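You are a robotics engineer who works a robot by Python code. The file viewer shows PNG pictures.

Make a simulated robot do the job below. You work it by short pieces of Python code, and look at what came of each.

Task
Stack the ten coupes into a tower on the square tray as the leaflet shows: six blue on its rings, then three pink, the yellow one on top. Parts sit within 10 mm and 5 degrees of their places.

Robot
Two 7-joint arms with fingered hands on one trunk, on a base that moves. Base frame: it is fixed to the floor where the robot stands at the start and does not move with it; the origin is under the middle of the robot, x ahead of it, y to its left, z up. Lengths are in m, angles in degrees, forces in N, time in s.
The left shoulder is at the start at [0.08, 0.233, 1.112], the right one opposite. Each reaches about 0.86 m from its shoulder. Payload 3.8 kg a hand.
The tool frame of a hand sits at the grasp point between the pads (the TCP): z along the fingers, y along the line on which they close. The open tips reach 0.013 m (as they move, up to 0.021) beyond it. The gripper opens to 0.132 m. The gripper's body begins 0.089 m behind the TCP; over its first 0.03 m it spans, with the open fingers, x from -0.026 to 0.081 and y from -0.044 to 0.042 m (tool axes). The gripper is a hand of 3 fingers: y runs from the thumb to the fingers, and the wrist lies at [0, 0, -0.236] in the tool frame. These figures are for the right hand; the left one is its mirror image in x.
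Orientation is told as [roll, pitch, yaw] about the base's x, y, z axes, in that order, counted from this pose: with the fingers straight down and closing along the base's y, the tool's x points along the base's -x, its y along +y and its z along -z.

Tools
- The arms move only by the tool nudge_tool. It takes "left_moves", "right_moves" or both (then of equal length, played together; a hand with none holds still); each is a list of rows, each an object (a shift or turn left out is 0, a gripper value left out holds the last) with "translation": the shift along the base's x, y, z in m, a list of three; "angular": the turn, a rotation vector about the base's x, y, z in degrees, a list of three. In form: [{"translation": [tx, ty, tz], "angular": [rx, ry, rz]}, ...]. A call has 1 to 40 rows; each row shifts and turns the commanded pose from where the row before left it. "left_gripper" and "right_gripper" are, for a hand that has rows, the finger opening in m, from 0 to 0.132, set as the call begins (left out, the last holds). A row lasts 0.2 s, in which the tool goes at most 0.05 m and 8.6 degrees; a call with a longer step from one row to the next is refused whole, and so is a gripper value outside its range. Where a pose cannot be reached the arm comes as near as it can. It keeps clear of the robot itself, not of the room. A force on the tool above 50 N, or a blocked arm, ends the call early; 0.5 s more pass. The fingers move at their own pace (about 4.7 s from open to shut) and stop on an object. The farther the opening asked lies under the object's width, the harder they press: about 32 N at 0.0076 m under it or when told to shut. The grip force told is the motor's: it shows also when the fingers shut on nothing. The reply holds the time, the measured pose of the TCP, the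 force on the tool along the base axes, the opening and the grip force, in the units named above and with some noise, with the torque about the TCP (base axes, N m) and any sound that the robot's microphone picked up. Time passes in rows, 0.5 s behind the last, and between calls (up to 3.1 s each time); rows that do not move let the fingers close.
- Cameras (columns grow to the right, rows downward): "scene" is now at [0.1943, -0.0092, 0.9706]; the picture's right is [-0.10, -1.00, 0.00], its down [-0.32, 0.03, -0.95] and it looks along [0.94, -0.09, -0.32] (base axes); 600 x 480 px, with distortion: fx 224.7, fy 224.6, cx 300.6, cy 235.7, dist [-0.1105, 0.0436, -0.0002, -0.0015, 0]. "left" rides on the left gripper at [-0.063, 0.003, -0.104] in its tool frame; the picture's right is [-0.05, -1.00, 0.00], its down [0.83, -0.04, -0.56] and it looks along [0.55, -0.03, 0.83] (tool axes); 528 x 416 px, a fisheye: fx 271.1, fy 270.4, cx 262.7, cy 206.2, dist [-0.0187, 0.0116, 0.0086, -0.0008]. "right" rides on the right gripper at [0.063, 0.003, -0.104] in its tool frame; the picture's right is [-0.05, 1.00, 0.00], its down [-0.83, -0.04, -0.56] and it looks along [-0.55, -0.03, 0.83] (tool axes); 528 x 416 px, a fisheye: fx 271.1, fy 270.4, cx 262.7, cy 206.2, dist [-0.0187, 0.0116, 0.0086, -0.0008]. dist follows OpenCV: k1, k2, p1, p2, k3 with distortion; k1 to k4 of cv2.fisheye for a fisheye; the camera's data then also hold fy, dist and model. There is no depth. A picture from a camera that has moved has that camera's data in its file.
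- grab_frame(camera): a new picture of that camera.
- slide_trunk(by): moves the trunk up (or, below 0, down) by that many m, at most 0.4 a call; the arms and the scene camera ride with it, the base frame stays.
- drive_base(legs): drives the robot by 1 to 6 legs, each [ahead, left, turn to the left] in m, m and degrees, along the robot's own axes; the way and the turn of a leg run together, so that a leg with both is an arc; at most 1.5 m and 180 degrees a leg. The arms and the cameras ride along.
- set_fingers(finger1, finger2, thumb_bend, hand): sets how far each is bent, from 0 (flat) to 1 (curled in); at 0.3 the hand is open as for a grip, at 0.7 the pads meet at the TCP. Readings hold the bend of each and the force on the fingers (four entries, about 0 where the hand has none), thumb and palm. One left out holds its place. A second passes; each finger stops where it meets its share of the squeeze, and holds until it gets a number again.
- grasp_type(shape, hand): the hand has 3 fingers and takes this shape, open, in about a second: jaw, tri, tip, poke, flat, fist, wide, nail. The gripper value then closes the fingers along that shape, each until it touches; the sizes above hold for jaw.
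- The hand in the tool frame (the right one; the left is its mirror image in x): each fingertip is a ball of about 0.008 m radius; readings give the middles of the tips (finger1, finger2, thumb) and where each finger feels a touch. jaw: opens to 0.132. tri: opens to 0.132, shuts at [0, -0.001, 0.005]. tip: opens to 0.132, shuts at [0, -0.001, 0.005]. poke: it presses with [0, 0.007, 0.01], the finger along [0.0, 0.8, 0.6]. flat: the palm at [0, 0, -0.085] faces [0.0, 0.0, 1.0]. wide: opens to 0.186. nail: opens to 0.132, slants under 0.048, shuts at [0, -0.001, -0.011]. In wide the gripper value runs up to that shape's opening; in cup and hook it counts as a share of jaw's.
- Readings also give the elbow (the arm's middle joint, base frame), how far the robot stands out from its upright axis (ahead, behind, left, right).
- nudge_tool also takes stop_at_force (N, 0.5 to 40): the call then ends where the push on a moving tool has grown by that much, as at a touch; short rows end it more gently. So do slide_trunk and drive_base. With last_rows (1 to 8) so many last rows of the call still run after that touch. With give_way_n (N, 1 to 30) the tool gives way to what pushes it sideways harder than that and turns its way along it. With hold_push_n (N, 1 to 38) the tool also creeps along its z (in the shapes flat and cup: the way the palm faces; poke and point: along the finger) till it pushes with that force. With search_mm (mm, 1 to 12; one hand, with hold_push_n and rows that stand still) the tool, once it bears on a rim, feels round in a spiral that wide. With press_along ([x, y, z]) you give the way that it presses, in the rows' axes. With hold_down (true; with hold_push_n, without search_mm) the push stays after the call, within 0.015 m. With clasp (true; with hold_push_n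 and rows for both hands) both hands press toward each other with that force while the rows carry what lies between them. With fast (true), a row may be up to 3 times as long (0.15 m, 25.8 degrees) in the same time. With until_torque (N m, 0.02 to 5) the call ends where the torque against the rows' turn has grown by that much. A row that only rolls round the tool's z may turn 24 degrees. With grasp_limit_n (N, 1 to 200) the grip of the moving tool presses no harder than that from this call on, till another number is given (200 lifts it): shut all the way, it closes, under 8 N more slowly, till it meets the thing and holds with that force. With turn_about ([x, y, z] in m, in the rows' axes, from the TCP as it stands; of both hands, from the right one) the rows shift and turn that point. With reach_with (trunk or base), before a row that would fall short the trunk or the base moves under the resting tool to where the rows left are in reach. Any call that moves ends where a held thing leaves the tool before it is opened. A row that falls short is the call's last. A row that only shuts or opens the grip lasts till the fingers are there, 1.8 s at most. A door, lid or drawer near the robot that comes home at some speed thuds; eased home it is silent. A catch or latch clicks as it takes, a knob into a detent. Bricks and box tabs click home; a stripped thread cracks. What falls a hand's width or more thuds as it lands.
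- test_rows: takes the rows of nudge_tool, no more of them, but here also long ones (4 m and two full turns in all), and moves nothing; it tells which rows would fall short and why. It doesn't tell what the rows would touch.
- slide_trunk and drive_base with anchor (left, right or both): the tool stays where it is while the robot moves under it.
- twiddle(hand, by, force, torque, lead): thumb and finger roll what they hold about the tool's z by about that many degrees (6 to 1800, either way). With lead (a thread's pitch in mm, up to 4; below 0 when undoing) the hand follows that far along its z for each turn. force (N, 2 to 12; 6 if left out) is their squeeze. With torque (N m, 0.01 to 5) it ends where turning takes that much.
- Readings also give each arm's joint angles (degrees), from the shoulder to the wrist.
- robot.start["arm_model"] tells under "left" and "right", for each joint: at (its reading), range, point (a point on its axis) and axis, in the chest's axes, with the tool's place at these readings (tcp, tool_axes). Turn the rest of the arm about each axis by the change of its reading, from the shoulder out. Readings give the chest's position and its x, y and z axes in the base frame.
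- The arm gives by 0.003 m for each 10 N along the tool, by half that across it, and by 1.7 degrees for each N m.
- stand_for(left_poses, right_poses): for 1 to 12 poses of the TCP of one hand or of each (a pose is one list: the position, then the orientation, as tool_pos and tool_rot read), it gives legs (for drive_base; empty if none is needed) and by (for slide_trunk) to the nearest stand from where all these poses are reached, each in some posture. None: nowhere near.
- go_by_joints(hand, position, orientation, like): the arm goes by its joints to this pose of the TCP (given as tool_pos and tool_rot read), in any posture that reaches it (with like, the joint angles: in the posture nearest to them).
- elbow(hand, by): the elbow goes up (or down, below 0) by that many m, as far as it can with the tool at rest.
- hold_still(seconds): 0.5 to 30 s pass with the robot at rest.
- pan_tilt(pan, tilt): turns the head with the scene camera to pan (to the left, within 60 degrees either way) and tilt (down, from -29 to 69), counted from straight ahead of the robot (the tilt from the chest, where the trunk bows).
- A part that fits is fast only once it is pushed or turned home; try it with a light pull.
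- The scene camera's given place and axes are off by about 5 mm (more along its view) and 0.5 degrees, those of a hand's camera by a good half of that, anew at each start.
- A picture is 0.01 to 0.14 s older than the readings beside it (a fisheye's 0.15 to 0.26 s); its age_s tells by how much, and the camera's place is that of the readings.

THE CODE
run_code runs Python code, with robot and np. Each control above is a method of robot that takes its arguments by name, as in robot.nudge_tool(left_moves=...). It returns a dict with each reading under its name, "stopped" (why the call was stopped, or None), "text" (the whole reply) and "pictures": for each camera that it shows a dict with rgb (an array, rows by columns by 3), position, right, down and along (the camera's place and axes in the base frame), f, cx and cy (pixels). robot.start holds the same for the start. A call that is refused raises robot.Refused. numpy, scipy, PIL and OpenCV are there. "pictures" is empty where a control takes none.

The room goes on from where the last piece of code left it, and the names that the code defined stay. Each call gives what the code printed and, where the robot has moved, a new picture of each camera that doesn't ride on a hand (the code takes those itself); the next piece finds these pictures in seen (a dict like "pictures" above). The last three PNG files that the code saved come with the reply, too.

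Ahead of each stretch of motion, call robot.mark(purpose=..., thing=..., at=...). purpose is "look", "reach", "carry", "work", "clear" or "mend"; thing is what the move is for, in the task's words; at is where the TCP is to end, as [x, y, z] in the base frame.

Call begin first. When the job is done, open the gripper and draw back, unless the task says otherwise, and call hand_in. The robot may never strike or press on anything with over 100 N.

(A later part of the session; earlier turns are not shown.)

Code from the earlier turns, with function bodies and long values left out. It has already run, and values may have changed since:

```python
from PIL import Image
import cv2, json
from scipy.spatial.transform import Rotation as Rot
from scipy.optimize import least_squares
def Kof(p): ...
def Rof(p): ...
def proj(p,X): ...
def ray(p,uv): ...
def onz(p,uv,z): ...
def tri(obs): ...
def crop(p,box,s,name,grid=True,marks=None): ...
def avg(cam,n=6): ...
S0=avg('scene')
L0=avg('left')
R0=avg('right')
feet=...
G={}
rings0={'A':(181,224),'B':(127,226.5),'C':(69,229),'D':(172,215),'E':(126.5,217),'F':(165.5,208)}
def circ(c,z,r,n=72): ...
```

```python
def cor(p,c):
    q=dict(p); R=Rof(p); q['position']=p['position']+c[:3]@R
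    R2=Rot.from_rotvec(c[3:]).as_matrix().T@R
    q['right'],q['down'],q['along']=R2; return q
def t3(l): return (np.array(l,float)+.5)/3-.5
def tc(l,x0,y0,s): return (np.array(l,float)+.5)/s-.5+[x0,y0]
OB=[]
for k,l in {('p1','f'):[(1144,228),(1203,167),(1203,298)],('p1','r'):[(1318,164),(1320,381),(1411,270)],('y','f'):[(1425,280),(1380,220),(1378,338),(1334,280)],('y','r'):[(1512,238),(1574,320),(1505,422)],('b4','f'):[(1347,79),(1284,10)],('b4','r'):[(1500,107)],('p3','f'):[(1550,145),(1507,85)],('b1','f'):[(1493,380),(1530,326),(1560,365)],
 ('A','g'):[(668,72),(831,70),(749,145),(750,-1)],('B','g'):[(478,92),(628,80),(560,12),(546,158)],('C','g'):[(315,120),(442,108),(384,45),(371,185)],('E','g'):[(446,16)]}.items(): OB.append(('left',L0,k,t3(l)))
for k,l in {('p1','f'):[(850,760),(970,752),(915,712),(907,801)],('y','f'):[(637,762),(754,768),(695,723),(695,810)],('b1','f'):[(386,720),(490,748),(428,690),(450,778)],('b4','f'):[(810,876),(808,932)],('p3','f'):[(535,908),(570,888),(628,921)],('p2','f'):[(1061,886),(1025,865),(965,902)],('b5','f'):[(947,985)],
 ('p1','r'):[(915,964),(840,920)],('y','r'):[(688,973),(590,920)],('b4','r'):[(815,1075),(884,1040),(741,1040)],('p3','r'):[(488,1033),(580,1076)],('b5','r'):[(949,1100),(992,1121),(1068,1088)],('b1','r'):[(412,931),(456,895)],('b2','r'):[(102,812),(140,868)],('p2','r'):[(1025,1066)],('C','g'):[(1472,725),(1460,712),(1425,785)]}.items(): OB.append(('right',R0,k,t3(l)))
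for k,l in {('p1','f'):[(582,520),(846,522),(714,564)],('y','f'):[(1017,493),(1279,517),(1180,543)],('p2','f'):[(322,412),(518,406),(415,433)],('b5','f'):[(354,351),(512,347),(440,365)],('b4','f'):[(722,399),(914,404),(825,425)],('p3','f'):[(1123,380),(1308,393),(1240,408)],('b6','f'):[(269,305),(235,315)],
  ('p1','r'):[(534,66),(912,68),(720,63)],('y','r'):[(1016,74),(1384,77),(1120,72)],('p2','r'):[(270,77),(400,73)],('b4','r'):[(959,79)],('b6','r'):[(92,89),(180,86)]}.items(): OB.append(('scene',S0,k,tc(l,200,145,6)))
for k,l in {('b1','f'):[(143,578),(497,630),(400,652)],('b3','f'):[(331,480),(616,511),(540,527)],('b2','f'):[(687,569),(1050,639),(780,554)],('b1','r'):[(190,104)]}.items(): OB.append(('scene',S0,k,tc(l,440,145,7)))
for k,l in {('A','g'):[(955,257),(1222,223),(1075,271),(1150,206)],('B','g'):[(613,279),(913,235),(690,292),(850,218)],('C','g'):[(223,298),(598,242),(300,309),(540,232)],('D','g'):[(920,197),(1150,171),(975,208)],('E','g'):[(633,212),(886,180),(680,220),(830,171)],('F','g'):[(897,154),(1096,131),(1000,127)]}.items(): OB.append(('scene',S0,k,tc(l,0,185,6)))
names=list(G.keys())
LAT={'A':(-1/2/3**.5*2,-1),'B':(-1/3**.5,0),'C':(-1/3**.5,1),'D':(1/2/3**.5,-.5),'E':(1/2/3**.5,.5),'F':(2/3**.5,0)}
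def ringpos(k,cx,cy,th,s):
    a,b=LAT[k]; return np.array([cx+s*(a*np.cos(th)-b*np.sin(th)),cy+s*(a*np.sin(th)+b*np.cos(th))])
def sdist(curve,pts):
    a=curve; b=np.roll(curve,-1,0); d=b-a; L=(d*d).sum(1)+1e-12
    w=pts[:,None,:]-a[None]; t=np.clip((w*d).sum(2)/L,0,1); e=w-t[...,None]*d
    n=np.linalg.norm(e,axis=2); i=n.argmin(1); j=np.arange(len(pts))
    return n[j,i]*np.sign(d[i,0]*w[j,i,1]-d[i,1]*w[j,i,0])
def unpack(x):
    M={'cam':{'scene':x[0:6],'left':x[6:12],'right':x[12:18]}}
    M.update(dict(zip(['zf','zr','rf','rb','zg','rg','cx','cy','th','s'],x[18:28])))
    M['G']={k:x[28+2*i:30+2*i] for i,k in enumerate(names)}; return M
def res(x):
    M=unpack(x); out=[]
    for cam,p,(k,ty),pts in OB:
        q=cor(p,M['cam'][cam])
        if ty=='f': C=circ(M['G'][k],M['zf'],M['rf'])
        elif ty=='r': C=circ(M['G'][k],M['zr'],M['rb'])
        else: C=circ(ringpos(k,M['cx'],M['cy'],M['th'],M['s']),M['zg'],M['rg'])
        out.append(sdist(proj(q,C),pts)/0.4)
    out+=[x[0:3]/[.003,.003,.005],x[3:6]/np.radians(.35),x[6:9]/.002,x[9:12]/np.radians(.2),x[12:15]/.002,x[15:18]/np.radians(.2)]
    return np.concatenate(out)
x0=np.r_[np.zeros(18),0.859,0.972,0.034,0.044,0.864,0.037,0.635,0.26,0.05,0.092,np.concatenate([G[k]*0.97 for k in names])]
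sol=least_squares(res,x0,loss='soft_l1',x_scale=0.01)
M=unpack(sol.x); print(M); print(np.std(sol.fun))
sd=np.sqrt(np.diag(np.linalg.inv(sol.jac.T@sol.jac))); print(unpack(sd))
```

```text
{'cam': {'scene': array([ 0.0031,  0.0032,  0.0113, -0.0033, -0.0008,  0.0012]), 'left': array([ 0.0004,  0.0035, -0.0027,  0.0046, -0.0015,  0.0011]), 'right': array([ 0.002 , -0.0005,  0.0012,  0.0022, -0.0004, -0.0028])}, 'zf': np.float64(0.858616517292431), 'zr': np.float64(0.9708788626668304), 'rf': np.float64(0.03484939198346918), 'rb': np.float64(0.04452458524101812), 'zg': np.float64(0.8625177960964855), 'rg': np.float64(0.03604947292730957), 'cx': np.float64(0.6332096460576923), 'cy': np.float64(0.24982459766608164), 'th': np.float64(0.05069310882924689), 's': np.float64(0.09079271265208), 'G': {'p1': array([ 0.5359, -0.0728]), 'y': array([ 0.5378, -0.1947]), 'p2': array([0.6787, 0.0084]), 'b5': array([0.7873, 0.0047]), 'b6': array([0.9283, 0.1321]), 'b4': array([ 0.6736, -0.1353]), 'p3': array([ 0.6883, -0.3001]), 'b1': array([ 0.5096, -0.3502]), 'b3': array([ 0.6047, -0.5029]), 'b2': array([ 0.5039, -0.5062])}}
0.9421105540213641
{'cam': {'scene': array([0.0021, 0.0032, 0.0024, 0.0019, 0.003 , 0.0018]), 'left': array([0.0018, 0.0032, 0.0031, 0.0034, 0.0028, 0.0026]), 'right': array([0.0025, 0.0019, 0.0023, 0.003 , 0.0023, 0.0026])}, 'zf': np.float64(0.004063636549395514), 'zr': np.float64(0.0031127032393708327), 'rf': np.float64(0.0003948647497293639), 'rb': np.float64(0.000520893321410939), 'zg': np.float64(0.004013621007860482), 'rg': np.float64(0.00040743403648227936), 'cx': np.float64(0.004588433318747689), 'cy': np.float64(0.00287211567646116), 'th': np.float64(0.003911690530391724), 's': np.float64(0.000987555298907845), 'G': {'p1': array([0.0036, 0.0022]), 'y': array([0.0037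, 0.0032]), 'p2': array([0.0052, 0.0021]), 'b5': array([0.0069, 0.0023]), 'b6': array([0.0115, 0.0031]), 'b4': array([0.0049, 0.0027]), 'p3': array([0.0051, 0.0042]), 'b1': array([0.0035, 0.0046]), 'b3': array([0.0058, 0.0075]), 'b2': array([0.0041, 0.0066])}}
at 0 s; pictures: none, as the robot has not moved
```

```python
G={k:v.copy() for k,v in M['G'].items()}
AM=robot.start['arm_model']
RT0=np.diag([-1.,1,-1])
def Rtool(rot): return Rot.from_euler('xyz',rot,degrees=True).as_matrix()@RT0
def rotof(R): return Rot.from_matrix(R@RT0).as_euler('xyz',degrees=True)
def Rgrasp(hand,psi,phi,camtop=True):
    flip=(hand=='right')==camtop
    return Rot.from_euler('z',psi,degrees=True).as_matrix()@Rot.from_euler('y',-phi,degrees=True).as_matrix()@Rot.from_euler('z',180 if flip else 0,degrees=True).as_matrix()@RT0
def rodr(a,t):
    K=np.array([[0,-a[2],a[1]],[a[2],0,-a[0]],[-a[1],a[0],0]]); return np.eye(3)+np.sin(t)*K+(1-np.cos(t))*K@K
AMn={h:{k:np.array(v,float) for k,v in AM[h].items()} for h in AM}
for h in AMn: AMn[h]['axis']/=np.linalg.norm(AMn[h]['axis'],axis=1)[:,None]
def fk(h,q,chest):
    m=AMn[h]; R=chest[1].copy(); t=chest[0].copy(); Ps=[];As=[]
    for i in range(7):
        Ps.append(R@m['point'][i]+t); As.append(R@m['axis'][i])
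        Ri=rodr(m['axis'][i],np.radians(q[i]-m['at'][i])); t=t+R@(m['point'][i]-Ri@m['point'][i]); R=R@Ri
    return R@m['tcp']+t,R@m['tool_axes'].T,np.array(Ps),np.array(As)
def chestof(r): return (np.array(r['chest position']),np.array(r['chest axes']).T)
ch0=chestof(robot.start)
for h in ['left','right']:
    p,R,Ps,As=fk(h,robot.start[h+'_joint angles'],ch0); print(p,rotof(R),Ps[1],Ps[3],Ps[5])
def chest_at(bx,by,hd=0,dz=0):
    Rz=Rot.from_euler('z',hd,degrees=True).as_matrix(); return (Rz@ch0[0]+[bx,by,dz],Rz@ch0[1])
def ik(h,pos,R,q0,chest,it=60,pull=0.15):
    m=AMn[h]; lo,hi=m['range'].T; q=np.array(q0,float); mid=(lo+hi)/2; hw=(hi-lo)/2
    for n in range(it):
        p,Rc,Ps,As=fk(h,q,chest)
        e=np.r_[pos-p,0.25*Rot.from_matrix(R@Rc.T).as_rotvec()]
        J=np.r_[np.cross(As,p-Ps).T,0.25*As.T]
        g=-((q-mid)/hw)**7*(pull if n<it-10 else 0)
        act=np.ones(7)
        for _ in range(2):
            Ja=J*act; Ji=Ja.T@np.linalg.inv(Ja@Ja.T+1e-4*np.eye(6))
            dq=Ji@e+(np.eye(7)-Ji@Ja)@(g*act)
            bad=((q<=lo+1e-6)&(dq<0))|((q>=hi-1e-6)&(dq>0))
            if not bad.any(): break
            act[bad]=0
        dq*=min(1,0.3/max(abs(dq).max(),1e-9))
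        q=np.clip(q+np.degrees(dq),lo,hi)
    return q,np.linalg.norm(e),np.minimum(q-lo,hi-q).min()
RG={k:ringpos(k,M['cx'],M['cy'],M['th'],M['s']) for k in LAT}; print(RG)
T={k:np.r_[v,0.976] for k,v in RG.items()}
T['PF']=np.r_[(RG['D']+RG['E']+RG['F'])/3,1.09];T['PC']=np.r_[(RG['B']+RG['E']+RG['C'])/3,1.09];T['PA']=np.r_[(RG['D']+RG['A']+RG['B'])/3,1.09];T['Y']=np.r_[M['cx'],M['cy'],1.204]
for k in G: T[k]=np.r_[G[k],0.971]
def table(h,keys,phis,camtop,chest,q0,psis=range(-90,91,30),dz=0.02):
    for k in keys:
        s=f'{h} {k:3s}'
        for phi in phis:
            s+=f' |{phi}:'
            for psi in psis:
                q,e,mg=ik(h,T[k]+[0,0,dz],Rgrasp(h,psi,phi,camtop),q0,chest,it=45)
                s+=f'{mg:3.0f}' if e<1e-3 else '  .'
        print(s)
ch=chest_at(0.16,0.12)
table('left',['b6','b5','b4','p2','p1','y','F','E','D','C','B','A','PF','PC','PA','Y'],[0,20,35,50],True,ch,robot.start['left_joint angles'])
table('right',['b5','b4','b1','b2','b3','p2','p1','p3','y','F','E','D','C','B','A','PF','PC','PA','Y'],[0,20,35,50],False,ch,robot.start['right_joint angles'])
```

```text
[0.4867 0.134  1.1418] [-0.0055  0.0589  0.0322] [0.0798 0.233  1.112 ] [0.3475 0.3607 1.2417] [0.4869 0.134  1.3782]
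[ 0.2759 -0.1269  1.0925] [ 0.0419 -0.0039 -0.0832] [ 0.0804 -0.2336  1.1094] [ 0.3373 -0.398   1.218 ] [ 0.276  -0.1272  1.329 ]
{'A': array([0.5855, 0.1565]), 'B': array([0.5809, 0.2472]), 'C': array([0.5763, 0.3378]), 'D': array([0.6617, 0.2058]), 'E': array([0.6571, 0.2965]), 'F': array([0.7379, 0.2551])}
left b6  |0:  .  .  .  .  .  .  . |20:  .  .  .  .  .  .  . |35:  .  . 43 40  .  .  . |50:  . 39 55 42 25  .  .
left b5  |0:  .  .  .  .  .  .  . |20: 24 35 36 31  9  .  . |35: 37 49 47 37 26  .  . |50: 35 59 38 38 25  .  .
left b4  |0:  .  .  .  .  .  .  . |20: 27 30 26 16  .  .  . |35: 37 40 34 21  .  .  . |50: 43 47 38 21  .  .  .
left p2  |0: 22 23 23 24 24 25 25 |20: 34 37 35 30 25 18  7 |35: 43 43 40 31 23 12  . |50: 51 32 28 30 20  6  .
left p1  |0: 25 26 26 27 27 28 29 |20: 38 37 33 28 22 17 11 |35: 38 31 33 24 18  8  . |50: 30 19 24 20 13  .  .
left y   |0:  .  .  .  .  .  .  . |20: 24 24 18  9  .  .  . |35: 33 31 23  9  .  .  . |50: 39 36 24  7  .  .  .
left F   |0: 21 22 23 23 24 24 24 |20: 27 34 35 32 27 22 17 |35: 31 43 31 29 26 19 12 |50: 28 37 20 18 22 16  7
left E   |0: 22 23 23 24 24 25 25 |20: 29 31 25 23 25 21 18 |35: 35 25 13 10 18 18 14 |50: 30 21  4  0 11 15 10
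left D   |0: 23 24 25 25 26 26 27 |20: 31 34 29 30 26 22 18 |35: 39 25 16 17 23 18 13 |50: 40 18  5  7 19 15  8
left C   |0: 21 21 22 23 23 23 23 |20: 24 15  9  6  9 16 17 |35: 26 11  0  .  0 13 13 |50: 13  8  .  .  . 11 10
left B   |0: 24 24 25 26 26 27 27 |20: 24 15 10 11 16 21 19 |35: 23  8  0  0  9 17 14 |50: 23  3  .  .  5 14 10
left A   |0: 25 26 27 27 28 28 29 |20: 28 21 18 20 25 22 19 |35: 24 11  5 10 21 17 13 |50: 22  3  .  2 17 14  8
left PF  |0: 14 15 15 15 16 16 16 |20: 20 25 26 23 18 14  9 |35: 26 37 29 26 17 12  6 |50: 32 31 17 15 15  9  2
left PC  |0: 13 14 14 14 14 15 15 |20: 20 25 24 20 15 11  8 |35: 28 24 14 11 13  8  5 |50: 37 18  3  0 10  6  2
left PA  |0: 16 16 17 17 17 17 17 |20: 24 27 26 21 17 13  9 |35: 32 24 16 18 15  9  5 |50: 34 15  4  7 12  7  1
left Y   |0:  4  4  5  5  5  5  4 |20: 11 15 15 11  7  3  0 |35: 18 26 24 15  7  1  . |50: 26 35 23 18  6  0  .
right b5  |0: 20 19 19 18 18 18 17 |20: 13 20 24 28 30 28 21 |35:  7 18 24 31 39 37 24 |50:  . 16 21 30 32 49 25
right b4  |0: 21 20 19 19 18 18 17 |20: 16 19 22 26 30 27 20 |35: 13 17 16 13 20 34 21 |50: 10 14  8  3 13 33 20
right b1  |0: 21 21 21 21 20 21 10 |20: 18 12 11  8  9 15  7 |35:  3  1  .  .  1 10  4 |50:  0  .  .  3 22 17  1
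right b2  |0: 22 22 22 22 22 10  . |20: 19 13  9 10 14  0  . |35: 20  8  0  0  7  .  . |50: 19  6  .  .  1  .  .
right b3  |0: 16 16 16 16 15 12  . |20: 19 31 26 26 31  0  . |35: 17 26 18 17 23  .  . |50: 11 24 12 10 16  .  .
right p2  |0: 24 23 22 22 21 21 20 |20: 17 21 24 27 29 29 25 |35: 13 18 22 18 19 29 29 |50:  8 15 19  8  8 23 32
right p1  |0: 15 15 15 15 15 15 15 |20: 17 10  2  0  1  7 16 |35: 14  8  .  .  .  4 17 |50: 11  8  .  .  .  1 19
right p3  |0: 17 16 16 15 15 14 13 |20: 14 18 25 34 34 23  6 |35: 12 16 24 27 33 28  1 |50:  9 12 13 17 27  5  .
right y   |0: 17 18 18 18 17 16 15 |20: 11  6  2  3  7 18 22 |35:  9  .  .  .  4 17 19 |50:  7  .  .  .  0 17 16
right F   |0:  .  .  .  .  .  .  . |20:  .  . 21 27 31 31 27 |35:  .  . 21 30 38 42 35 |50:  .  . 19 29 43 49 44
right E   |0: 20 20 19 19 18 18 18 |20:  . 11 21 27 31 32 30 |35:  .  . 19 27 35 42 39 |50:  .  . 17 25 36 37 50
right D   |0: 23 23 22 22 21 21 20 |20: 11 18 23 27 31 32 29 |35:  . 13 21 28 34 37 36 |50:  .  8 19 25 22 27 45
right C   |0: 22 22 22 21 21 20 20 |20:  . 11 20 26 30 33 32 |35:  .  . 17 25 33 41 42 |50:  .  . 10 22 32 30 42
right B   |0: 25 25 24 24 23 23 22 |20: 12 17 22 27 31 33 31 |35:  0 12 19 26 27 27 37 |50:  .  5 15 22 17 16 31
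right A   |0: 26 26 25 25 24 24 23 |20: 16 20 24 27 27 28 30 |35:  9 15 21 21 14 17 29 |50:  0 11 17 14  3  7 24
right PF  |0:  7  6  6  6  6  5  5 |20:  .  . 13 20 24 25 20 |35:  .  . 14 23 30 34 29 |50:  .  . 14 23 35 43 38
right PC  |0: 12 12 12 11 11 11 10 |20:  .  2 12 19 24 26 24 |35:  .  . 11 20 29 34 32 |50:  .  .  9 19 30 33 42
right PA  |0: 15 15 15 15 15 14 14 |20:  3  9 15 20 24 26 23 |35:  .  6 14 21 29 33 30 |50:  .  2 11 20 20 23 38
right Y   |0:  .  .  .  .  .  .  . |20:  .  .  2 10 15 16 12 |35:  .  .  5 15 23 27 22 |50:  .  .  5 15 28 36 31
at 0 s; pictures: none, as the robot has not moved
```

```python
ch=chest_at(0.16,0.13,0,0.08)
table('left',['b6','b5','F','E'],[0,10,20,30,35],True,ch,robot.start['left_joint angles'],psis=[-60,-30,-15,0],dz=0.0)
table('right',['b3','b2','b1','p1','y','D','C','B','A'],[0,15,25],False,ch,robot.start['right_joint angles'],dz=0.0)
table('right',['b3','b2','D','C'],[0,15],False,ch,robot.start['right_joint angles'],dz=0.15)
table('right',['PF','PC','PA','Y'],[0,15,25],False,ch,robot.start['right_joint angles'],dz=0.04)
def pose(h,k,psi,phi,dz=0): return list(T[k]+[0,0,dz])+list(rotof(Rgrasp(h,psi,phi,h=='left')))
r=robot.stand_for(left_poses=[pose('left','b6',-15,35),pose('left','b5',-30,20),pose('left','F',-15,35),pose('left','E',-30,20)],
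 right_poses=[pose('right','b3',0,0),pose('right','b3',0,0,.15),pose('right','b2',0,0),pose('right','p1',0,0),pose('right','C',-57,0),pose('right','D',63,0),pose('right','PF',30,0,.04),pose('right','Y',45,20,.04),pose('right','y',45,20)])
print(r['text'])
```

```text
left b6  |0:  .  .  .  . |10:  .  .  .  . |20:  .  .  .  . |30:  . 32 34 27 |35:  . 44 46 41
left b5  |0:  .  .  .  . |10: 23 29 27 19 |20: 42 42 39 35 |30: 50 48 44 39 |35: 53 50 46 40
left F   |0: 29 29 30 30 |10: 35 36 35 35 |20: 43 41 40 38 |30: 43 33 31 32 |35: 41 29 27 28
left E   |0: 29 30 31 31 |10: 33 29 29 29 |20: 28 21 20 20 |30: 24 14 12 12 |35: 22 11  8  8
right b3  |0: 33 32 32 32 32 11  . |15: 36 35 32 32 29  1  . |25: 34 32 26 27 19  .  .
right b2  |0: 25 25 25 25 25  8  . |15: 23 18 16 16 19  0  . |25: 23 15 11 10 14  0  .
right b1  |0: 24 24 23 23 23 23  8 |15: 17 13 12 13 15 19  5 |25: 13  6  4 13 23 24  0
right p1  |0: 10 10 10 10 10 10 10 |15: 13  6  0  .  0  5 11 |25: 15  5  .  .  .  3 13
right y   |0: 13 14 14 14 14 14 15 |15: 10  5  3  5  9 13 21 |25: 10  0  .  0  5 15 25
right D   |0: 30 29 28 28 27 27 26 |15: 21 25 28 31 33 34 32 |25: 15 22 27 31 36 40 37
right C   |0: 28 28 28 28 28 27 27 |15: 13 18 24 29 34 36 35 |25:  .  9 19 28 36 41 41
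right B   |0: 32 31 30 30 29 28 28 |15: 23 26 29 31 34 35 34 |25: 16 22 27 31 31 31 39
right A   |0: 33 32 31 30 29 29 28 |15: 26 27 29 29 26 28 33 |25: 21 24 27 23 18 20 29
right b3  |0:  8  7  7  7  6  6  . |15: 11 21 29 30 22  1  .
right b2  |0: 19 19 19 18 18  8  . |15: 20 16 14 14 18  1  .
right D   |0: 19 19 19 18 18 18 17 |15: 11 16 20 24 26 26 24
right C   |0: 18 18 18 17 17 17 16 |15:  . 10 17 22 26 27 26
right PF  |0: 16 16 15 15 15 14 14 |15:  . 11 18 23 25 26 22 |25:  .  8 19 25 30 32 28
right PC  |0: 19 18 18 18 17 17 17 |15:  6 13 18 23 26 27 25 |25:  .  8 17 24 29 32 30
right PA  |0: 21 21 20 20 20 19 19 |15: 13 16 20 24 26 27 25 |25:  7 13 19 25 29 31 29
right Y   |0:  7  6  6  6  6  6  6 |15:  .  2  9 14 18 18 16 |25:  .  0 10 17 23 25 21
legs: None
by: None
at 0 s; pictures: scene
```

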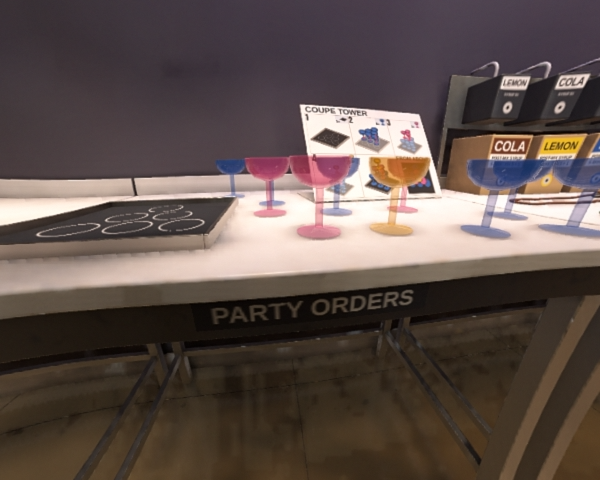

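```python
def sf(l=None,r=None):
    kw={}
    if l: kw['left_poses']=[[float(v) for v in pose('left',*a)] for a in l]
    if r: kw['right_poses']=[[float(v) for v in pose('right',*a)] for a in r]
    o=robot.stand_for(**kw); print(l,r,'->',o['text'].replace('\n',' '))
sf(l=[('b6',-15,35)])
sf(l=[('b6',-15,35),('b5',-30,20),('F',-15,35),('E',-30,20)])
sf(r=[('b3',0,0)])
sf(r=[('C',-57,0)])
sf(r=[('b3',0,0),('C',-57,0)])
sf(r=[('b3',0,0),('b3',0,0,.15),('C',-57,0),('D',63,0)])
sf(r=[('b3',0,0),('b3',0,0,.15),('B',0,0),('D',63,0)])
sf(r=[('p1',0,0),('p3',0,0),('PF',30,0,.04),('PC',0,0,.04),('Y',45,20,.04),('y',45,20)])
sf(l=[('b6',-15,35),('b5',-30,20)],r=[('b3',0,0),('b3',0,0,.15),('B',0,0),('D',63,0)])
sf(l=[('b6',-15,35),('b5',-30,20)],r=[('b3',-30,10),('b3',-30,10,.15),('B',0,10),('D',63,10),('E',10,10),('Y',45,20,.04),('y',45,20)])
```

```text
[('b6', -15, 35)] None -> legs: [[0.225, 0.0, 0.0]] by: 0.0
[('b6', -15, 35), ('b5', -30, 20), ('F', -15, 35), ('E', -30, 20)] None -> legs: [[0.225, 0.0, 0.0]] by: 0.0
None [('b3', 0, 0)] -> legs: [[0.075, -0.075, 0.0]] by: 0.0
None [('C', -57, 0)] -> legs: [[0.15, 0.225, 0.0]] by: 0.0
None [('b3', 0, 0), ('C', -57, 0)] -> legs: [[0.15, 0.075, 0.0], [0.0, 0.0, 30.0]] by: 0.0
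None [('b3', 0, 0), ('b3', 0, 0, 0.15), ('C', -57, 0), ('D', 63, 0)] -> legs: [[0.225, 0.075, 0.0], [0.0, 0.0, 15.0]] by: 0.0
None [('b3', 0, 0), ('b3', 0, 0, 0.15), ('B', 0, 0), ('D', 63, 0)] -> legs: [[0.15, 0.0, 0.0], [0.0, 0.0, 30.0]] by: 0.0
None [('p1', 0, 0), ('p3', 0, 0), ('PF', 30, 0, 0.04), ('PC', 0, 0, 0.04), ('Y', 45, 20, 0.04), ('y', 45, 20)] -> legs: [[0.15, 0.15, 0.0], [0.0, 0.0, 30.0]] by: 0.0
[('b6', -15, 35), ('b5', -30, 20)] [('b3', 0, 0), ('b3', 0, 0, 0.15), ('B', 0, 0), ('D', 63, 0)] -> legs: [[0.225, 0.15, 0.0]] by: 0.0
[('b6', -15, 35), ('b5', -30, 20)] [('b3', -30, 10), ('b3', -30, 10, 0.15), ('B', 0, 10), ('D', 63, 10), ('E', 10, 10), ('Y', 45, 20, 0.04), ('y', 45, 20)] -> legs: [[0.225, 0.075, 0.0]] by: 0.0
at 0 s; pictures: scene
```

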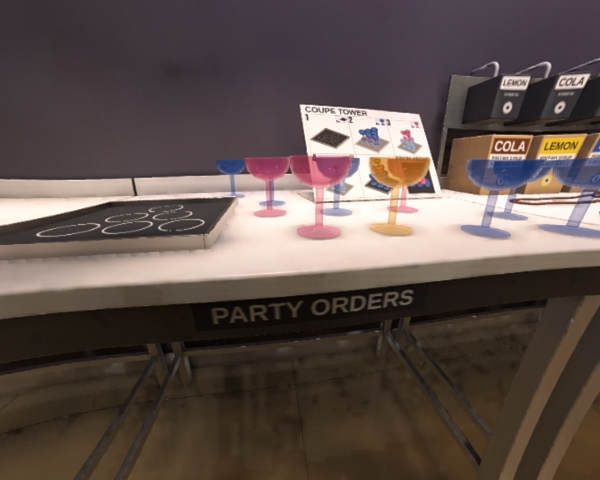

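```python
def brief(r,hs=('left','right')):
    print('t',r['t'],'stopped',r['stopped'],'base',r.get('robot x, y, heading'),'chest',r.get('chest position'))
    for h in hs:
        print(' ',h,r[h+'_tool_pos'],r[h+'_tool_rot'],'F',r[h+'_force'],'w',r[h+'_gripper_width'],'g',r[h+'_grasp_force'],'ff',r[h+'_finger forces'],'q',r[h+'_joint angles'])
    for l in r['text'].split('\n'):
        if not l.startswith(('left_','right_','t:','trunk','robot x','stands','chest','head')): print('  >',l)
VIEWS=[('scene',S0,robot.start),('left',L0,robot.start),('right',R0,robot.start)]
robot.mark(purpose='reach',thing='blue coupe',at=[0.668,0.243,1.20])
r=robot.slide_trunk(by=0.06); brief(r); print(r['chest axes'],r['stands out'])
r1=r; S1=avg('scene');L1=avg('left');R1=avg('right'); print(S1['position'],S1['along'])
r=robot.drive_base(legs=[[0.18,0.11,0]]); brief(r); print(r['chest axes'],r['stands out'])
r2=r; S2=avg('scene');L2=avg('left');R2=avg('right'); print(S2['position'],S2['along'])
crop(L2,(0,0,528,416),2,'a.png');crop(R2,(0,0,528,416),2,'b.png')
```

```text
t 1.3 stopped None base [0.0001, -0.0031, 0.1] chest [0.005, -0.0017, 1.1624]
  left [0.4886, 0.1334, 1.1989] [0.0, 0.2, 0.1] F [0.6, 0.4, 0.1] w 0.1318 g 0.1 ff [0.1, 0.0, 0.0, 0.0, 0.1, 0.1] q [117.6, 51.8, -61.2, 77.9, -72.8, 114.8, -31.5]
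  right [0.2779, -0.1262, 1.1497] [0.0, 0.2, -0.1] F [-0.2, 0.6, -0.2] w 0.132 g 0.0 ff [0.0, 0.0, 0.1, 0.0, 0.1, 0.0] q [105.6, 58.1, -39.1, 127.1, 125.5, -111.4, 13.2]
[[0.9725, 0.0, -0.2328], [0.0, 1.0, -0.0001], [0.2328, 0.0001, 0.9725]] [0.577, 0.28, 0.42, 0.47]
[ 0.2042 -0.0092  1.0518] [ 0.9439 -0.0907 -0.3174]
t 3.6 stopped None base [0.1813, 0.1103, 0.2] chest [0.1855, 0.11, 1.1621]
  left [0.6684, 0.2456, 1.2024] [-0.1, -0.1, 0.2] F [0.1, 0.0, 0.1] w 0.1318 g 0.1 ff [0.1, 0.0, 0.1, 0.0, 0.0, 0.0] q [117.8, 51.8, -61.2, 78.0, -72.8, 114.8, -31.4]
  right [0.4581, -0.0161, 1.1527] [0.1, -0.1, 0.0] F [-0.4, 0.2, -0.4] w 0.132 g 0.0 ff [0.0, 0.1, 0.0, 0.0, 0.1, 0.0] q [105.8, 58.1, -39.1, 127.2, 125.5, -111.4, 13.3]
[[0.9728, 0.0024, -0.2314], [-0.0024, 1.0, 0.0003], [0.2314, 0.0003, 0.9729]] [0.574, 0.28, 0.42, 0.471]
[0.3848 0.1019 1.0521] [ 0.9446 -0.0883 -0.3161]
at 4 s; pictures: scene, a.png, b.png
```

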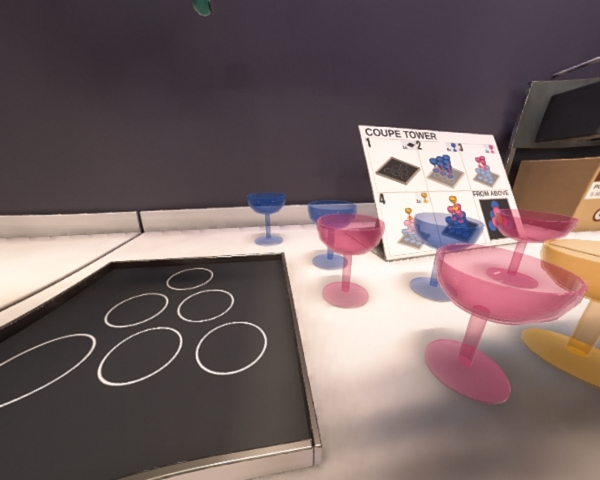

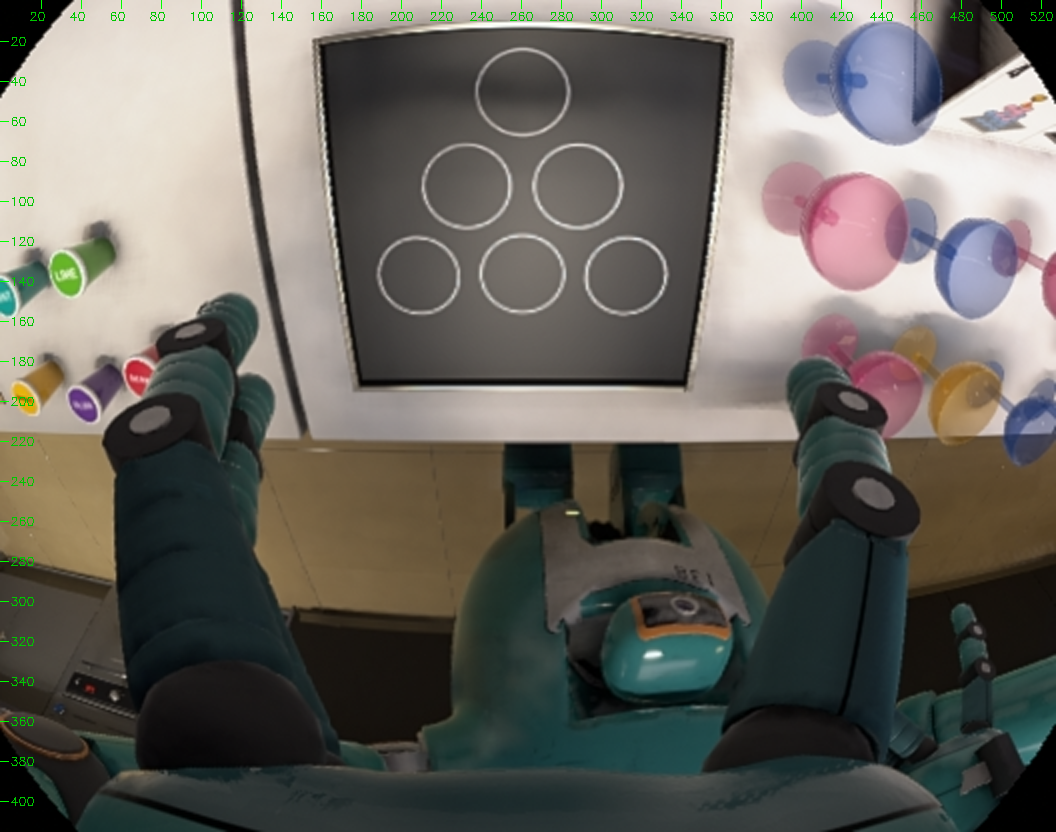

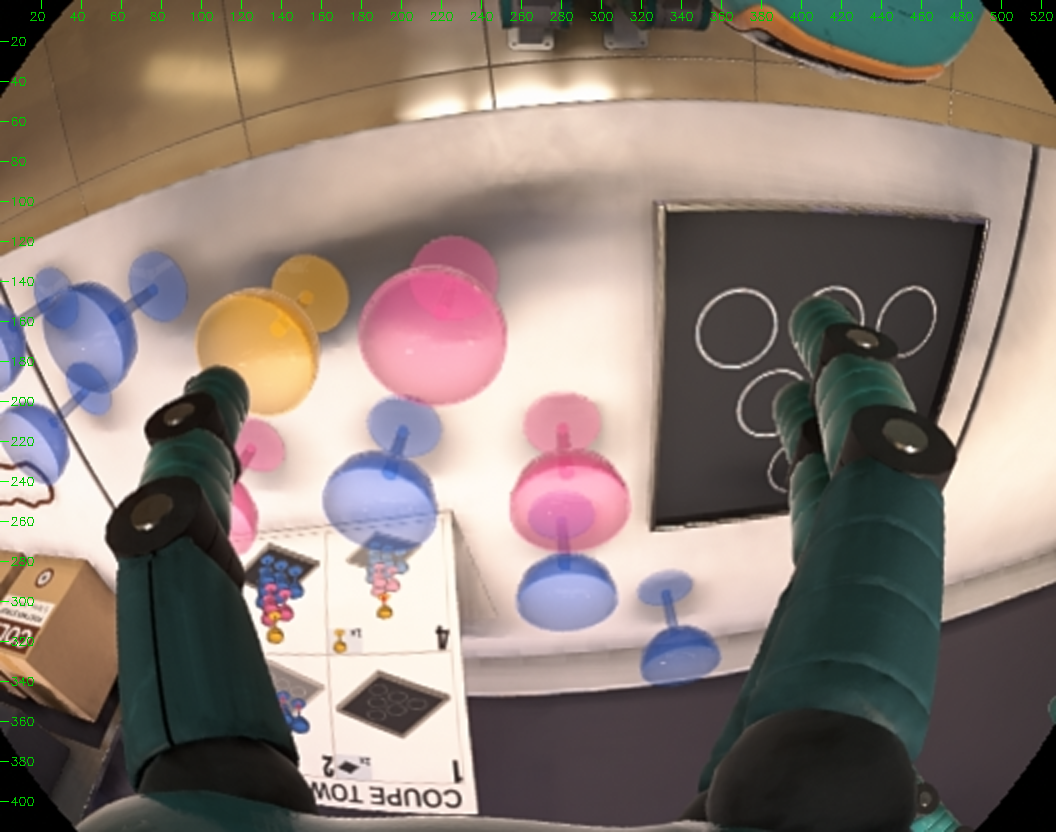

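```python
from scipy.ndimage import map_coordinates, binary_dilation, gaussian_filter1d
import scipy.sparse as sp
FEAT={'b':np.array([-1,-.2,1.2]),'p':np.array([.8,-1.2,.4]),'y':np.array([.8,.4,-1.2])}
# parameter store
PAR={'cam_scene':M['cam']['scene'].copy(),'cam_left':M['cam']['left'].copy(),'cam_right':M['cam']['right'].copy(),
 'shape':np.array([0.035,0.0445,0.114,0.043,0.0058]),'bias':np.zeros(3),'tray':np.array([M['cx'],M['cy'],M['th'],M['s'],M['zg'],M['rg']]),'zt':np.array([0.857])}
PRI={'cam_scene':(np.zeros(6),np.r_[.003,.003,.008,[np.radians(.4)]*3]),'cam_left':(np.zeros(6),np.r_[.002,.002,.004,[np.radians(.25)]*3]),'cam_right':(np.zeros(6),np.r_[.002,.002,.004,[np.radians(.25)]*3]),
 'shape':(PAR['shape'].copy(),np.full(5,.005)),'bias':(np.zeros(3),np.full(3,.3)),'tray':(PAR['tray'].copy(),np.full(6,.03)),'zt':(PAR['zt'].copy(),np.array([.02]))}
for k in G: PAR['g_'+k]=G[k].copy(); PRI['g_'+k]=(G[k].copy(),np.full(2,.02))
VW=[]
def addview(cam,p,objs,rings='ABCDEF',r=None):
    i=len(VW); PAR[f'v{i}']=np.zeros(6); PRI[f'v{i}']=(np.zeros(6),np.r_[[.0007]*3,[np.radians(.08)]*3])
    f=p['rgb'].astype(float); fb=cv2.GaussianBlur(f,(0,0),1)
    teal=(fb[...,1]>fb[...,0]*1.15+3)&(fb[...,1]>fb[...,2]*0.88)
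    bad=teal|(fb.max(2)<14)
    VW.append(dict(cam=cam,p=p,objs=list(objs),rings=list(rings),i=i,f=f,bad=binary_dilation(bad,iterations=4),E={},r=r)); return VW[-1]
def vcam(v,P=None):
    P=P or PAR; return cor(v['p'],P['cam_'+v['cam']]+P[f"v{v['i']}"])
def gpose(k,P=None):
    P=P or PAR; g=P['g_'+k]
    if len(g)==2: return np.r_[g,P['zt'][0] if '@' not in k else P['tray'][4]+P['shape'][2]*{'b':0,'p':1,'y':2}[k[0]]],np.eye(3)
    R=Rot.from_rotvec([g[3],g[4],0]).as_matrix()
    return g[:3]-R[:,2]*P['shape'][2],R      # free pose: g[:3] is the rim centre
def gpts(k,ty,a,t,P=None):
    P=P or PAR; rf,rb,H,D,rs=P['shape']
    r=np.where(ty==0,rf,np.where(ty==1,rb*np.cos(t),rs)); z=np.where(ty==0,0.001,np.where(ty==1,H-D*np.sin(t),t))
    o,R=gpose(k,P); return np.c_[r*np.cos(a),r*np.sin(a),z]@R.T+o
def rpts(k,a,P=None):
    P=P or PAR; cx,cy,th,s,zg,rg=P['tray']; c=ringpos(k,cx,cy,th,s)
    return np.c_[c[0]+rg*np.cos(a),c[1]+rg*np.sin(a),np.full(len(a),zg)]
def outn(uv,uv2,cen):
    d=uv2-uv; n=np.c_[d[:,1],-d[:,0]]; n/=np.linalg.norm(n,axis=1)[:,None]+1e-12
    return n*np.sign(((uv-cen)*n).sum(1))[:,None]
def contour(k,q):
    rf,rb,H,D,rs=PAR['shape']; o,R=gpose(k); c=R.T@(q['position']-o)
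    out=[]
    a=np.linspace(0,2*np.pi,40,endpoint=False); z=np.zeros(40)
    uv=proj(q,gpts(k,z,a,z)); out.append((z,a,z,uv,outn(uv,proj(q,gpts(k,z,a+.01,z)),uv.mean(0))))
    cs=(c-[0,0,H])/[rb,rb,D]
    a=np.linspace(0,2*np.pi,64,endpoint=False); z=np.zeros(64); uv=proj(q,gpts(k,z+1,a,z)); n=outn(uv,proj(q,gpts(k,z+1,a+.01,z)),uv.mean(0))
    front=cs[0]*np.cos(a)+cs[1]*np.sin(a)>1; m=~front if cs[2]>0 else front
    out.append((z[m]+1,a[m],z[m],uv[m],n[m]))
    L=np.linalg.norm(cs); w=cs/L; e1=np.cross(w,[0,0,1.]); e1/=np.linalg.norm(e1); e2=np.cross(w,e1)
    def sil(b):
        s=w/L+np.sqrt(1-1/L**2)*(np.outer(np.cos(b),e1)+np.outer(np.sin(b),e2)); return np.arctan2(s[:,1],s[:,0]),np.arcsin(-s[:,2])
    b=np.linspace(0,2*np.pi,48,endpoint=False); a,t=sil(b); a2,t2=sil(b+.01); m=(t>0.03)&(t<1.25); z=np.ones(48)
    uv=proj(q,gpts(k,z,a,t)); n=outn(uv,proj(q,gpts(k,z,a2,t2)),uv.mean(0)); out.append((z[m],a[m],t[m],uv[m],n[m]))
    if np.hypot(c[0],c[1])>0.04:
      for sg in (1,-1):
        t=np.linspace(0.015,0.062,7); a=np.full(7,np.arctan2(c[1],c[0])+sg*np.arccos(rs/np.hypot(c[0],c[1]))); z=np.full(7,2)
        uv=proj(q,gpts(k,z,a,t)); out.append((z,a,t,uv,outn(uv,proj(q,gpts(k,z,a,t+.001)),proj(q,o+np.outer(t,R[:,2])))))
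    return [np.concatenate(x) for x in zip(*out)]
def profiles(v,uv,n,W):
    s=np.arange(-W-3,W+3.01,.25); pts=uv[:,None,:]+s[None,:,None]*n[:,None,:]
    h,w=v['bad'].shape
    ok=(pts[...,0].min(1)>0)&(pts[...,0].max(1)<w-1)&(pts[...,1].min(1)>0)&(pts[...,1].max(1)<h-1)
    ok&=~v['bad'][np.clip(uv[:,1].round(),0,h-1).astype(int),np.clip(uv[:,0].round(),0,w-1).astype(int)]
    return s,np.stack([map_coordinates(v['f'][...,c],[pts[...,1],pts[...,0]],order=1,mode='nearest') for c in range(3)],2),ok
def peak(g,s,m):
    gm=np.where(m,g,-1e9); j=gm.argmax()
    if j==0 or j==len(s)-1 or g[j]<g[j-1] or g[j]<g[j+1]: return None,0
    return s[j]+.25*.5*(g[j-1]-g[j+1])/(g[j-1]-2*g[j]+g[j+1]-1e-12),g[j]
def infront(q,X,lim=0.45):
    d=X-q['position']; return d@q['along']/np.linalg.norm(d,axis=-1)>lim
def measure(v,W=3,only=None):
    q=vcam(v)
    for k in v['objs']:
        if only and k not in only: continue
        ty,a,t,uv,n=contour(k,q); s,pr,ok=profiles(v,uv,n,W); ok&=infront(q,gpts(k,ty,a,t),0.5 if v['cam']=='scene' else .3)
        g=-gaussian_filter1d(pr,2.5,axis=1,order=1)*4; keep=[];off=[]
        for i in np.where(ok)[0]:
            s0,g0=peak(g[i]@FEAT[k[0]],s,abs(s)<=W)
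            if s0 is None or g0<4: continue
            s1,g1=peak(np.linalg.norm(g[i],axis=1),s,abs(s-s0)<=1.0)
            if s1 is None: continue
            keep.append(i); off.append(s1)
        keep=np.array(keep,int)
        if len(keep)>4: v['E'][k]=(ty[keep],a[keep],t[keep],uv[keep]+n[keep]*np.array(off)[:,None],n[keep])
        else: v['E'].pop(k,None)
    for k in v['rings']:
        if only and k not in only: continue
        a=np.linspace(0,2*np.pi,40,endpoint=False); uv=proj(q,rpts(k,a)); n=outn(uv,proj(q,rpts(k,a+.01)),uv.mean(0))
        s,pr,ok=profiles(v,uv,n,W); ok&=infront(q,rpts(k,a),0.5 if v['cam']=='scene' else .3); g=-gaussian_filter1d(pr.mean(2),3.5,axis=1,order=2)*16; keep=[];off=[]
        for i in np.where(ok)[0]:
            s0,g0=peak(g[i],s,abs(s)<=W)
            if s0 is not None and g0>12: keep.append(i); off.append(s0)
        keep=np.array(keep,int)
        if len(keep)>4: v['E'][k]=(None,a[keep],None,uv[keep]+n[keep]*np.array(off)[:,None],n[keep])
        else: v['E'].pop(k,None)
def vres(v,P=None,split=False):
    P=P or PAR; q=vcam(v,P); out={}; b=P['bias'][['scene','left','right'].index(v['cam'])]
    if not v['E']: return {} if split else np.zeros(0)
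    X=[rpts(k,e[1],P) if e[0] is None else gpts(k,e[0],e[1],e[2],P) for k,e in v['E'].items()]
    U=proj(q,np.concatenate(X)); j=0
    for k,(ty,a,t,uv,n) in v['E'].items():
        d=((U[j:j+len(a)]-uv)*n).sum(1); j+=len(a)
        out[k]=d/0.3 if ty is None else (d+b)/np.where((ty==1)&(t>0),1.0,0.4)
    return out if split else np.concatenate(list(out.values()))
def solve(views,keys=None,it=3):
    if keys is None: keys=['cam_scene','cam_left','cam_right','shape','bias','tray','zt']+sorted({'g_'+k for v in views for k in v['objs']})+[f"v{v['i']}" for v in views]
    idx={};n=0
    for k in keys: idx[k]=np.arange(n,n+len(PAR[k])); n+=len(PAR[k])
    for _ in range(it):
        Hh=np.zeros((n,n)); g=np.zeros(n)
        for k in keys:
            m,s=PRI[k]; Hh[idx[k],idx[k]]+=1/s**2; g[idx[k]]+=(PAR[k]-m)/s**2
        for v in views:
            r0=vres(v)
            if not len(r0): continue
            w=1/(1+(r0/1.5)**2); cols=[];J=[]
            for k in ['cam_'+v['cam'],f"v{v['i']}",'shape','bias','tray','zt']+['g_'+o for o in v['objs'] if o in v['E']]:
                if k not in idx: continue
                vv=v; sl=slice(None)
                if k.startswith('g_'):
                    j=0
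                    for kk,e in v['E'].items():
                        if kk==k[2:]: sl=slice(j,j+len(e[1]))
                        j+=len(e[1])
                    vv=dict(v,E={k[2:]:v['E'][k[2:]]})
                for j in range(len(PAR[k])):
                    PAR[k][j]+=1e-6; c=np.zeros(len(r0)); c[sl]=(vres(vv)-r0[sl])/1e-6; PAR[k][j]-=1e-6; J.append(c); cols.append(idx[k][j])
            if not J: continue
            J=np.array(J); Hh[np.ix_(cols,cols)]+=(J*w)@J.T; g[cols]+=(J*w)@r0
        d=np.linalg.solve(Hh,-g)
        for k in keys: PAR[k]+=d[idx[k]]
    sd=np.sqrt(np.diag(np.linalg.inv(Hh))); return {k:sd[idx[k]] for k in keys}
def show(v,name,box=None,s=2):
    q=vcam(v); mk=[]
    for k in v['objs']:
        c=contour(k,q); mk.append((c[3][infront(q,gpts(k,*c[:3]),.4)],(0,255,0)))
    for k in v['rings']: mk.append((proj(q,rpts(k,np.linspace(0,6.28,24))),(255,0,0)))
    h,w=v['bad'].shape; crop(v['p'],box or (0,0,w,h),s,name,marks=mk)
def rep(views):
    for v in views: print(v['i'],v['cam'],np.round(PAR[f"v{v['i']}"][:3]*1000,1),np.round(np.degrees(PAR[f"v{v['i']}"][3:]),2),{k:(len(x),round(float(np.median(abs(x))),1)) for k,x in vres(v,split=True).items()})
for cam,p in [('scene',S0),('left',L0),('right',R0),('scene',S1),('left',L1),('right',R1),('scene',S2),('left',L2),('right',R2)]: addview(cam,p,G.keys())
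import time; t0=time.time()
for W in [5,4,3,2,2]:
    for v in VW: measure(v,W)
    sd=solve(VW)
print(time.time()-t0)
for k in sd:
    if k[0]!='v': print(k,PAR[k],sd[k])
rep(VW)
show(VW[6],'a.png');show(VW[7],'b.png');show(VW[8],'c.png')
```

```text
3.598954439163208
cam_scene [ 0.003   0.0006  0.0137 -0.0044 -0.0026  0.0033] [0.0013 0.0017 0.0017 0.0008 0.0018 0.001 ]
cam_left [ 0.0031  0.0024  0.0014 -0.0052 -0.001   0.0011] [0.0014 0.0016 0.0018 0.001  0.0013 0.0016]
cam_right [ 0.0042  0.001   0.0061  0.0032  0.0009 -0.003 ] [0.0013 0.0015 0.0018 0.0009 0.0013 0.0016]
shape [0.0339 0.0433 0.1104 0.0449 0.0053] [0.0001 0.0001 0.0002 0.0002 0.    ]
bias [0.4143 0.3414 0.2317] [0.0221 0.0247 0.0225]
tray [0.628  0.2452 0.0516 0.089  0.867  0.0349] [0.0017 0.0014 0.0018 0.0002 0.0018 0.0001]
zt [0.8614] [0.0018]
g_b1 [ 0.5074 -0.3426] [0.0017 0.0015]
g_b2 [ 0.4957 -0.4885] [0.0018 0.0017]
g_b3 [ 0.603  -0.4932] [0.0019 0.0018]
g_b4 [ 0.6673 -0.1317] [0.0017 0.0014]
g_b5 [0.783  0.0067] [0.0017 0.0014]
g_b6 [0.9156 0.1296] [0.0019 0.0016]
g_p1 [ 0.5332 -0.0713] [0.0016 0.0013]
g_p2 [0.671  0.0084] [0.0016 0.0014]
g_p3 [ 0.6819 -0.2926] [0.0017 0.0015]
g_y [ 0.5352 -0.1906] [0.0016 0.0014]
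0 scene [ 0.2 -0.4  0.3] [ 0.01 -0.02 -0.  ] {'p1': (68, 0.7), 'y': (78, 0.5), 'p2': (89, 1.0), 'b5': (51, 0.5), 'b6': (85, 0.6), 'b4': (62, 0.4), 'p3': (72, 0.7), 'b1': (85, 0.5), 'b3': (72, 0.6), 'b2': (36, 0.6), 'A': (38, 0.4), 'B': (39, 0.4), 'C': (40, 0.4), 'D': (31, 0.2), 'E': (37, 0.5), 'F': (26, 0.6)}
1 left [-0.3 -0.7 -0.9] [ 0.05 -0.01 -0.01] {'p1': (83, 0.4), 'y': (79, 0.5), 'b4': (41, 0.5), 'p3': (18, 0.3), 'b1': (35, 0.4), 'A': (31, 0.2), 'B': (36, 0.2), 'C': (40, 0.1)}
2 right [0.5 0.9 0.9] [0.07 0.07 0.01] {'p1': (105, 0.3), 'y': (106, 0.5), 'p2': (82, 0.3), 'b5': (91, 0.3), 'b6': (19, 0.5), 'b4': (96, 0.4), 'p3': (89, 0.5), 'b1': (84, 0.3), 'b2': (37, 0.3), 'C': (25, 0.2)}
3 scene [ 0.1 -0.2  0.5] [-0.02 -0.01 -0.01] {'p1': (82, 0.4), 'y': (85, 0.6), 'p2': (92, 0.6), 'b5': (89, 0.5), 'b6': (99, 0.6), 'b4': (70, 0.5), 'p3': (86, 0.8), 'b1': (84, 0.4), 'b3': (84, 0.4), 'b2': (69, 0.6), 'A': (40, 0.2), 'B': (40, 0.3), 'C': (40, 0.2), 'D': (40, 0.4), 'E': (40, 0.3), 'F': (40, 0.2)}
4 left [ 0.6  3.  -0.2] [-0.04 -0.03  0.01] {'p1': (83, 0.3), 'y': (82, 0.4), 'b4': (47, 0.4), 'p3': (55, 0.5), 'b1': (75, 0.3), 'b2': (22, 0.3), 'A': (36, 0.2), 'B': (40, 0.2), 'C': (40, 0.2), 'E': (7, 0.2)}
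5 right [-0.6 -0.7 -2.4] [-0.24 -0.03  0.02] {'p1': (100, 0.4), 'y': (107, 0.4), 'p2': (86, 0.4), 'b5': (84, 0.4), 'b6': (68, 0.5), 'b4': (87, 0.6), 'p3': (94, 0.6), 'b1': (100, 0.3), 'b3': (13, 0.6), 'b2': (10, 0.4), 'A': (14, 0.4)}
6 scene [-0.2  0.6 -0.7] [-0.01  0.03  0.02] {'p1': (87, 0.8), 'y': (47, 0.9), 'p2': (107, 0.6), 'b5': (82, 0.4), 'b6': (101, 0.6), 'b4': (67, 0.4), 'p3': (81, 0.7), 'A': (40, 0.3), 'B': (40, 0.4), 'C': (26, 0.3), 'D': (40, 0.2), 'E': (40, 0.2), 'F': (40, 0.2)}
7 left [ 0.1 -2.   1.2] [-0.04  0.04 -0.  ] {'p1': (63, 0.5), 'y': (87, 0.5), 'p2': (83, 0.3), 'b5': (88, 0.4), 'b4': (108, 0.2), 'p3': (56, 0.3), 'b1': (70, 0.4), 'b2': (24, 0.3), 'A': (40, 0.2), 'B': (40, 0.2), 'C': (40, 0.3), 'D': (40, 0.2), 'E': (40, 0.3), 'F': (40, 0.2)}
8 right [ 0.5 -0.1  1.7] [ 0.19 -0.04 -0.05] {'p1': (82, 0.5), 'y': (70, 0.6), 'p2': (80, 0.6), 'b5': (90, 0.3), 'b6': (93, 0.3), 'b4': (81, 0.5), 'p3': (44, 0.7), 'b1': (97, 0.5), 'b3': (89, 0.5), 'b2': (60, 0.5), 'A': (40, 0.3), 'B': (18, 0.4), 'C': (33, 0.3), 'D': (27, 0.2), 'F': (14, 0.4)}
at 4 s; pictures: a.png, b.png, c.png
```

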